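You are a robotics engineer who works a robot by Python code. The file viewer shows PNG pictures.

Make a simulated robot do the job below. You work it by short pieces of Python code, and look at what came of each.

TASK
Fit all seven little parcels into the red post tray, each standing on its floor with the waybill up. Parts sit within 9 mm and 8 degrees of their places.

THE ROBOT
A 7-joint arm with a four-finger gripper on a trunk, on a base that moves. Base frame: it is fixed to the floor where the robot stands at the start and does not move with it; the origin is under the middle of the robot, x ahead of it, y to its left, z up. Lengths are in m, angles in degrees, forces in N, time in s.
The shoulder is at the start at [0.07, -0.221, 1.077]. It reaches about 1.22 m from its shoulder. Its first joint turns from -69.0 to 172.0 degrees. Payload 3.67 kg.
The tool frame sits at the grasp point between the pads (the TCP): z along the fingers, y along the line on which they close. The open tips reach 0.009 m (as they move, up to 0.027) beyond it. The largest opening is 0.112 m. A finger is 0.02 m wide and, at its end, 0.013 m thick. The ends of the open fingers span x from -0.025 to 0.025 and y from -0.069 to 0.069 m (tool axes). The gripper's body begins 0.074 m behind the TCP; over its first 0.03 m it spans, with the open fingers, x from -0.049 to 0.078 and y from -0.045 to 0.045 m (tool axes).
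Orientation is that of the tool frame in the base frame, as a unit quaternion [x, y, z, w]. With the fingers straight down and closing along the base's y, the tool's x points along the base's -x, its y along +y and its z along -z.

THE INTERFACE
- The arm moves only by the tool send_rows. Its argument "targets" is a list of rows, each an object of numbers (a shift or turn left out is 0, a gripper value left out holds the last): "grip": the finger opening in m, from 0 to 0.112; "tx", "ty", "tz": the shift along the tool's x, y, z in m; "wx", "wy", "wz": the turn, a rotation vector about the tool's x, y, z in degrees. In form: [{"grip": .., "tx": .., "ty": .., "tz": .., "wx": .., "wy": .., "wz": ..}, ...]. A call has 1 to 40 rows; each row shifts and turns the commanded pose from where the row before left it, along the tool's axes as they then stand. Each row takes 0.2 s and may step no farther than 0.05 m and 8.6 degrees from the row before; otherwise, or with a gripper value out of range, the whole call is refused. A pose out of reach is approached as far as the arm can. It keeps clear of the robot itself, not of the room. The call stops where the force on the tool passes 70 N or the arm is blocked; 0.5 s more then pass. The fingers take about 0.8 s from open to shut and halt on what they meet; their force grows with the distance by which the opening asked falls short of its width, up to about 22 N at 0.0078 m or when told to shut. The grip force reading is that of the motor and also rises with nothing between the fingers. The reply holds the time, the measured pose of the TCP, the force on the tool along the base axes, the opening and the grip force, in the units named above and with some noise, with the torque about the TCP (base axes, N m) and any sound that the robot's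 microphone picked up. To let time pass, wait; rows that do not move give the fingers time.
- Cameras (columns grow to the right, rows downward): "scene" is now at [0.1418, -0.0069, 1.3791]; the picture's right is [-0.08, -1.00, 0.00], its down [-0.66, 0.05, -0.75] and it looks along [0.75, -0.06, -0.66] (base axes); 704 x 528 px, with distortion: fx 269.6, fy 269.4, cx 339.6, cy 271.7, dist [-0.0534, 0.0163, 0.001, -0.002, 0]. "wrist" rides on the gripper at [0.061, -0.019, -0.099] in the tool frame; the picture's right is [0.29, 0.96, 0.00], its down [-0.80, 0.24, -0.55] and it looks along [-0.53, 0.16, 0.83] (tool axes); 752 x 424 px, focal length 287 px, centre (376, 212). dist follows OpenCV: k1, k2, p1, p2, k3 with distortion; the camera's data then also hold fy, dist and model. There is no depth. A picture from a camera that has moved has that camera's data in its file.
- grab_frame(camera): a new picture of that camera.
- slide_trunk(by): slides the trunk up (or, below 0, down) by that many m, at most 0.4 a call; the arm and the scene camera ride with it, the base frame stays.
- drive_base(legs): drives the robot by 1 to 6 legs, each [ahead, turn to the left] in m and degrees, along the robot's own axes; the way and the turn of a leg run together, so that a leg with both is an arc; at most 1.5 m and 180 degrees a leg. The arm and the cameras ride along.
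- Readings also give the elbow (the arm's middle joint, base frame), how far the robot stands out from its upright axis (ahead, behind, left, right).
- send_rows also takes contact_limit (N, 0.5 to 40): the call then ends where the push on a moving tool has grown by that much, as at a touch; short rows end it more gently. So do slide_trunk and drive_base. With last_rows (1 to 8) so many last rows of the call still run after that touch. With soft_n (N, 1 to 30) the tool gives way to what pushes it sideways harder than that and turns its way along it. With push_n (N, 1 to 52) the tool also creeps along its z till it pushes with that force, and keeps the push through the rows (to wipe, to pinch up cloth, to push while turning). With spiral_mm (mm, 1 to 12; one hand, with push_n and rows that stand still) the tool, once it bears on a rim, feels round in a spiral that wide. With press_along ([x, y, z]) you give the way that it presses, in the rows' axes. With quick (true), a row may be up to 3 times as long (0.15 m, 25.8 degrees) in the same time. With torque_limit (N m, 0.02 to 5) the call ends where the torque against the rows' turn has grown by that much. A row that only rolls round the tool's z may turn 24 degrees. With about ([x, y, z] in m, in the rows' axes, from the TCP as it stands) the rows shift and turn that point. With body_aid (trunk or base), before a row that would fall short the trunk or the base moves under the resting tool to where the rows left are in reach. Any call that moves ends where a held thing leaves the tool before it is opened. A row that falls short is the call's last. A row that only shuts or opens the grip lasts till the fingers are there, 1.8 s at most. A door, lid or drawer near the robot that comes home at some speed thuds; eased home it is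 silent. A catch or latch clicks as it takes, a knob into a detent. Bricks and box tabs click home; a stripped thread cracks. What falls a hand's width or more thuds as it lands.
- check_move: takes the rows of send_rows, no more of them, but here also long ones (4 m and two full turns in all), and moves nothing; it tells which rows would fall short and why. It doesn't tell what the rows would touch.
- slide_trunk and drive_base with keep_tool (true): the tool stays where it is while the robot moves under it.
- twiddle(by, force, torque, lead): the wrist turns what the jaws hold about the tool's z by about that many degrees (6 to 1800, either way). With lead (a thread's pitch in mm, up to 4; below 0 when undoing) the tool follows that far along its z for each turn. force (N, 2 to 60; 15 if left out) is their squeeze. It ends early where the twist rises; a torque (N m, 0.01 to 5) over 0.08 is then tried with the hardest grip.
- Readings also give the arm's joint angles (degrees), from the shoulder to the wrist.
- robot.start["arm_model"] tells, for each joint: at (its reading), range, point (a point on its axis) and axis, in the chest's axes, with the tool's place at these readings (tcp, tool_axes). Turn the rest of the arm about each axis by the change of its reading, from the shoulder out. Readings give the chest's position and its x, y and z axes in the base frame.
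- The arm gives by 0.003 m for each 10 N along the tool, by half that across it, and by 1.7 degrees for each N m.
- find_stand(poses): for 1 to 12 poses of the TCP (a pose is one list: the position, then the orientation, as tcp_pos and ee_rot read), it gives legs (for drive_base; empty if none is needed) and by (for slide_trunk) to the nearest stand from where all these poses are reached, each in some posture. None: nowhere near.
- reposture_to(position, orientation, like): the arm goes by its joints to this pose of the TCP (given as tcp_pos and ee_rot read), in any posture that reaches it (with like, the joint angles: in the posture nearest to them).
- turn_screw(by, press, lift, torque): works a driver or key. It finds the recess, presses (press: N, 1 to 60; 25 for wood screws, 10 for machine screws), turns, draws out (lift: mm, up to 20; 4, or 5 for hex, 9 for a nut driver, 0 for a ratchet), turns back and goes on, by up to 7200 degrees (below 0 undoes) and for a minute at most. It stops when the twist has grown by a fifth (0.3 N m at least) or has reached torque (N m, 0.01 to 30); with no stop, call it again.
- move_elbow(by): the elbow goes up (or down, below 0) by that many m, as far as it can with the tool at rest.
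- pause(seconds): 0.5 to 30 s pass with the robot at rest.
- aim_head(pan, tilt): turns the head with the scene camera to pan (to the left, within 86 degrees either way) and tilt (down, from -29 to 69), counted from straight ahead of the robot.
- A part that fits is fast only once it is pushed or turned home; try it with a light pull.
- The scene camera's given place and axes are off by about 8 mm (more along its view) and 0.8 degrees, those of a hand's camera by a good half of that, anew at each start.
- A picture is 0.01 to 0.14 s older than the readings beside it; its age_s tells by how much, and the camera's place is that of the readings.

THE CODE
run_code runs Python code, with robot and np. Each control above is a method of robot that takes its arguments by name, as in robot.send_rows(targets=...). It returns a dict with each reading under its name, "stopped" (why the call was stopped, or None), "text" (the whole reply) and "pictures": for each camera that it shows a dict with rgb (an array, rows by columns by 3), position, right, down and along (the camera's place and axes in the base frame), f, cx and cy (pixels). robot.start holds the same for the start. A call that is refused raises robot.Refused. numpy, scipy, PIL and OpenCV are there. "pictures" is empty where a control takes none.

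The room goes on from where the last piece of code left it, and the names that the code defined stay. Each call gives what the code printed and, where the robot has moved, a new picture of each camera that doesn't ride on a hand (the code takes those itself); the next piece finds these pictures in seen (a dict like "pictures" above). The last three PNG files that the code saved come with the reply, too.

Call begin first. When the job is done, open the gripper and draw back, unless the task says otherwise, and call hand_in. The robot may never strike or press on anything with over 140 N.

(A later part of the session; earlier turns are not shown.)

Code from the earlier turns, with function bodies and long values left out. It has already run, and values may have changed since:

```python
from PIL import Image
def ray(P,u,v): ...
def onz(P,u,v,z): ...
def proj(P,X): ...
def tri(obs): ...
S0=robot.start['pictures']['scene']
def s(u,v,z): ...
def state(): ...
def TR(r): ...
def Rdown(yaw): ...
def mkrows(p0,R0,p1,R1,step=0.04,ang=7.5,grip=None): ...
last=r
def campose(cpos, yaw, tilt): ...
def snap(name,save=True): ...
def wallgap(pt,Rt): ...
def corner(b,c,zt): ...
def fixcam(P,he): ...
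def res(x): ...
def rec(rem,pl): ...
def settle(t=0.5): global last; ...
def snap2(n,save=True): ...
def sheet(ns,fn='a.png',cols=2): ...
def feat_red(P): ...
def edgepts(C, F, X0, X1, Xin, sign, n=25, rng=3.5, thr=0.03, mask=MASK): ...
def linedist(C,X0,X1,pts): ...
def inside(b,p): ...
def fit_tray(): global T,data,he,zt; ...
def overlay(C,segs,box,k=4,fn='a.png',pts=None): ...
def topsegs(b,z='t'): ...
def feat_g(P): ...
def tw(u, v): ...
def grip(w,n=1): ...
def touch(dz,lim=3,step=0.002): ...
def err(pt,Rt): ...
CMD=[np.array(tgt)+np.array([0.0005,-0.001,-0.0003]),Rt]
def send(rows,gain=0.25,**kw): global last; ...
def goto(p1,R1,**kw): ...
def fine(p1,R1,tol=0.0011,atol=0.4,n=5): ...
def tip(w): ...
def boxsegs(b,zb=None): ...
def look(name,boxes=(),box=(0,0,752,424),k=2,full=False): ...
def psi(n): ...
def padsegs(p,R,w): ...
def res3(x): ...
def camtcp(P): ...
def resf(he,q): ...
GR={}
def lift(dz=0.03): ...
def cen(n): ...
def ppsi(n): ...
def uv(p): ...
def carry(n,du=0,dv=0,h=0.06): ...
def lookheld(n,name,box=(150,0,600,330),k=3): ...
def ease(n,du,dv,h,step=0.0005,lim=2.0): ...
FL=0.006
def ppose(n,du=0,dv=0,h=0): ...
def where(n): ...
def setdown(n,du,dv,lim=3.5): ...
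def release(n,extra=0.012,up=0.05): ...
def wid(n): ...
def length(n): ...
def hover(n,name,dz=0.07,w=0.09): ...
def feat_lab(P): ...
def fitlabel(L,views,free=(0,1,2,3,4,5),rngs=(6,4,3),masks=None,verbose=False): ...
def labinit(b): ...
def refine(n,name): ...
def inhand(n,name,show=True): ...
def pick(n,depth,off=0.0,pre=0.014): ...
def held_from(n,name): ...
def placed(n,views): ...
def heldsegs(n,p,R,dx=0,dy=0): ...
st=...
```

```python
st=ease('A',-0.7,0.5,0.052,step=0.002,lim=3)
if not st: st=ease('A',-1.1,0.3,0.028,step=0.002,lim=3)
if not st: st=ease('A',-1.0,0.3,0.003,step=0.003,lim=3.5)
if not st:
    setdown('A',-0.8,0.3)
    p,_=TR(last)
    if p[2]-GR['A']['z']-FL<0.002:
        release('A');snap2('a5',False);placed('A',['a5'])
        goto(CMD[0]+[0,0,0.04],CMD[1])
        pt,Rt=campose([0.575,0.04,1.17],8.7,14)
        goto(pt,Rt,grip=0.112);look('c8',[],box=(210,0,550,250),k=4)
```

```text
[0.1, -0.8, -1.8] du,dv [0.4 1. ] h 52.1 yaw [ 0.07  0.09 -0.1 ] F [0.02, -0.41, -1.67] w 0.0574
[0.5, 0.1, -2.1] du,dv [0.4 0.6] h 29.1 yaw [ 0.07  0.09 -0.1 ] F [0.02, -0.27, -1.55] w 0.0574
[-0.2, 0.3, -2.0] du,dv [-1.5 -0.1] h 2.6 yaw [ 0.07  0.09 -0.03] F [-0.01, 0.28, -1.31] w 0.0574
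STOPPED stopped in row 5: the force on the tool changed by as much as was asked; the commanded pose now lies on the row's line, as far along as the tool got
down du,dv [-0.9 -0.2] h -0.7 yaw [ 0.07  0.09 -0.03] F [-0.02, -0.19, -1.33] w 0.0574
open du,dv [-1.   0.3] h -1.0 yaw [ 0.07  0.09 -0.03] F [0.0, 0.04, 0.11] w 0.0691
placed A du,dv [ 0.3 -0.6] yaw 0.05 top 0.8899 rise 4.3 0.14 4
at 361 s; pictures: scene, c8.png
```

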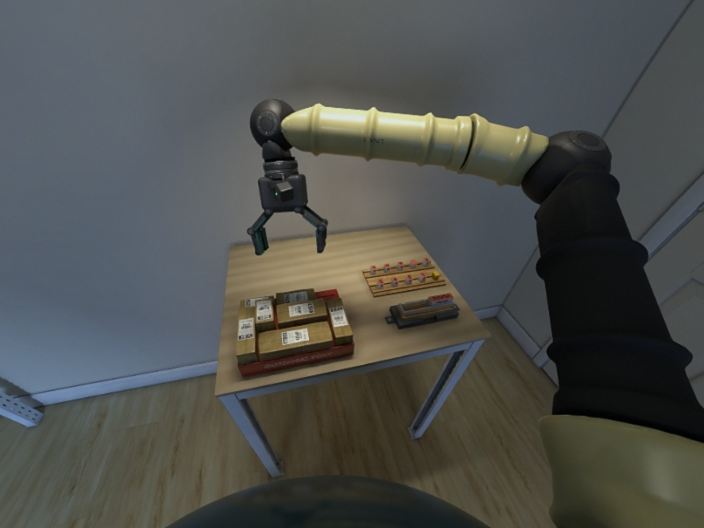

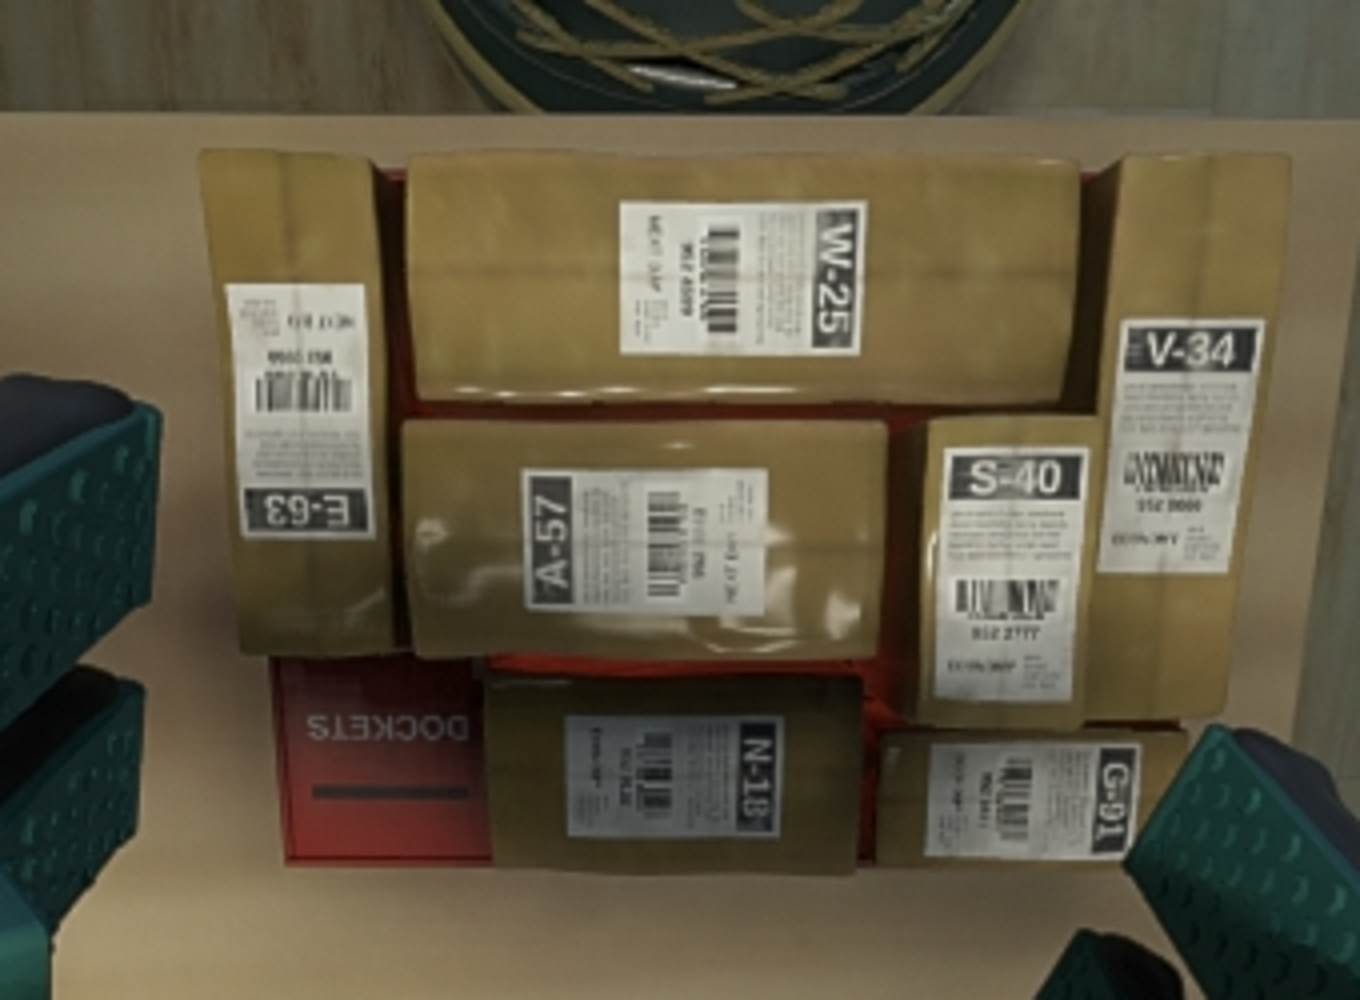

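```python
for nm,c,yw,t in [('c9',[0.56,0.11,1.16],-81,16),('c10',[0.63,0.09,1.16],8.7,6)]:
    pt,Rt=campose(c,yw,t);goto(pt,Rt);snap2(nm,False)
for k in 'GNEVWSA': placed(k,['c8','c9','c10'])
goto([0.47,0.30,1.11],Rdown(0));settle();print(last['tcp_pos'],last['gripper_width'])
S1=robot.grab_frame(camera='scene')['pictures']['scene']
a=[np.array(Image.fromarray(s_['rgb']).crop((205,205,495,405)).resize((1160,800),Image.LANCZOS)) for s_ in (S0,S1)]
Image.fromarray(np.vstack(a)).save('a.png')
```

```text
placed G du,dv [0.7 0.7] yaw -0.26 top 0.8642 rise 4.3 0.25 11
placed N du,dv [ 0.9 -0.2] yaw 0.3 top 0.8712 rise 7.0 0.18 12
placed E du,dv [ 0.  -1.1] yaw -1.36 top 0.8786 rise 6.7 0.24 11
placed V du,dv [0.2 0.6] yaw -0.42 top 0.8827 rise 6.7 0.38 12
placed W du,dv [-0.9  0.1] yaw 0.0 top 0.8754 rise 5.8 0.33 12
placed S du,dv [0.1 1.8] yaw 0.78 top 0.9 rise 5.8 0.42 12
placed A du,dv [ 0.  -0.3] yaw -0.21 top 0.8908 rise 5.2 0.29 12
[0.4687, 0.2993, 1.1085] 0.1118
at 371 s; pictures: scene, a.png
```

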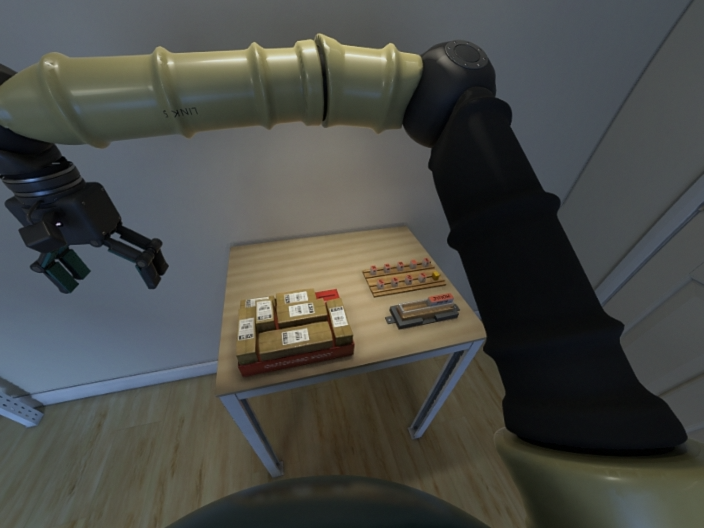

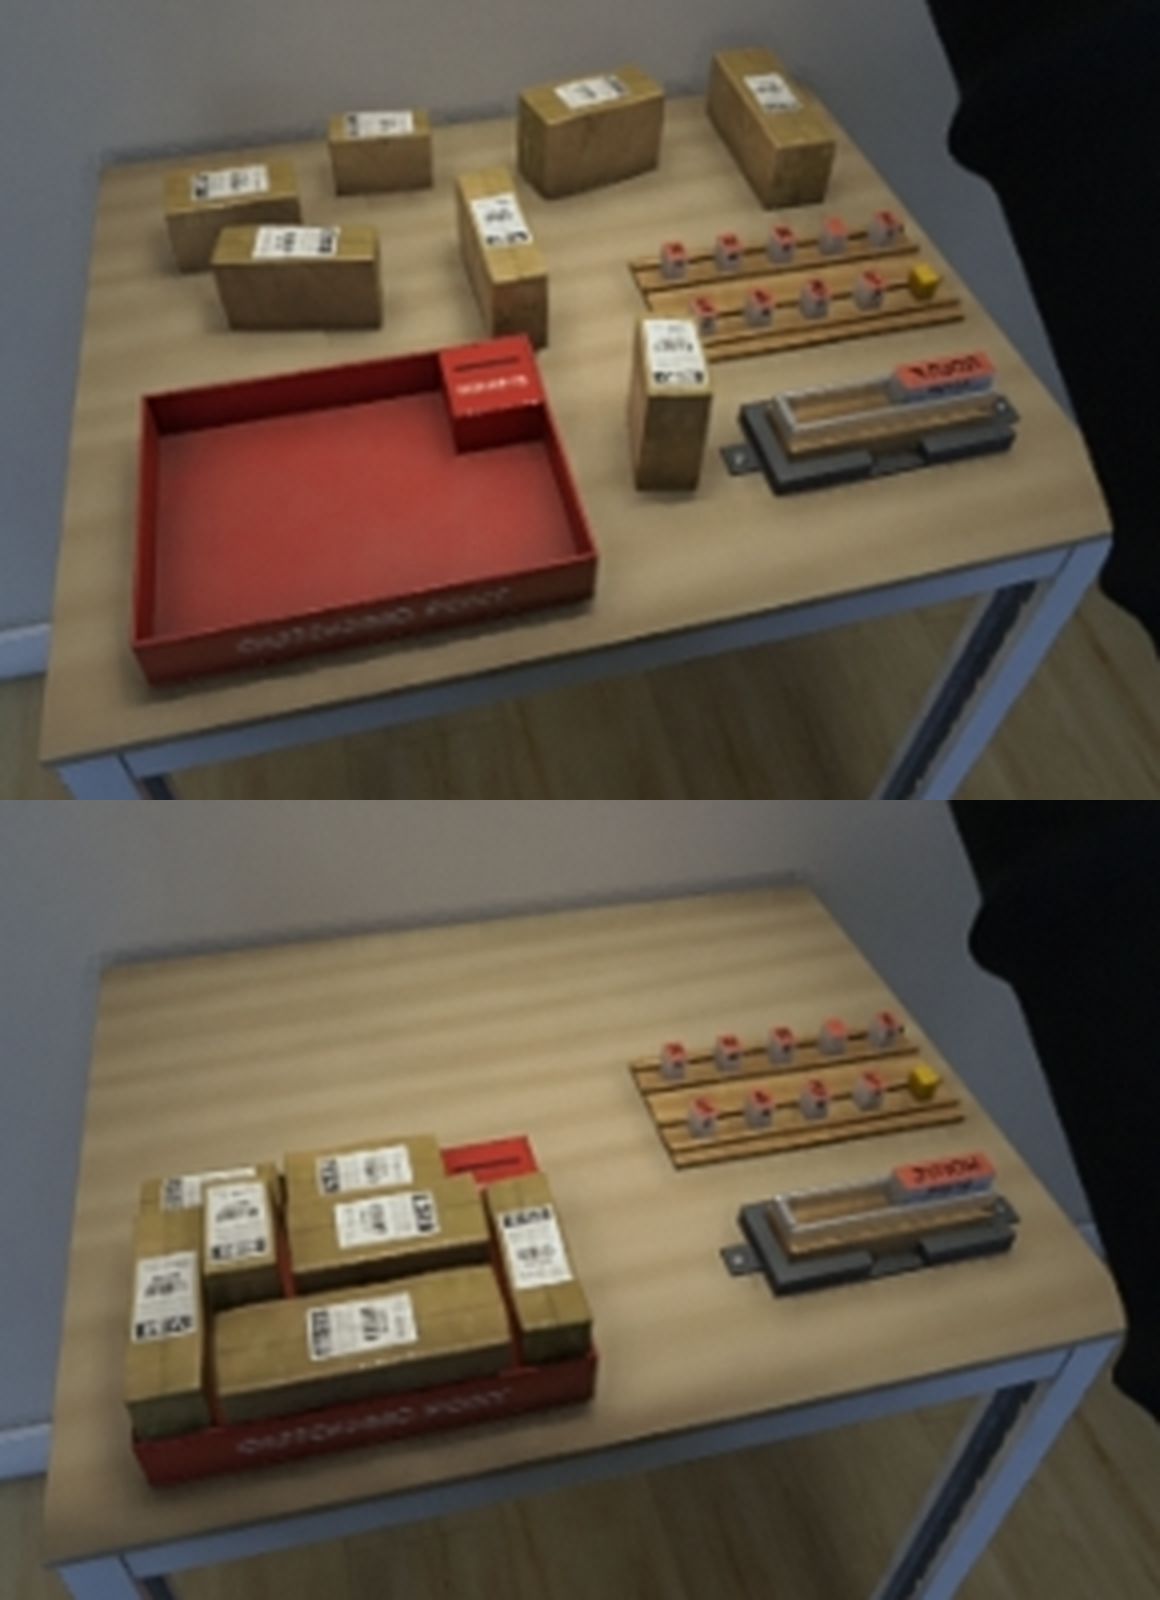

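Request:
hand_in()

```text
Handed in.
```

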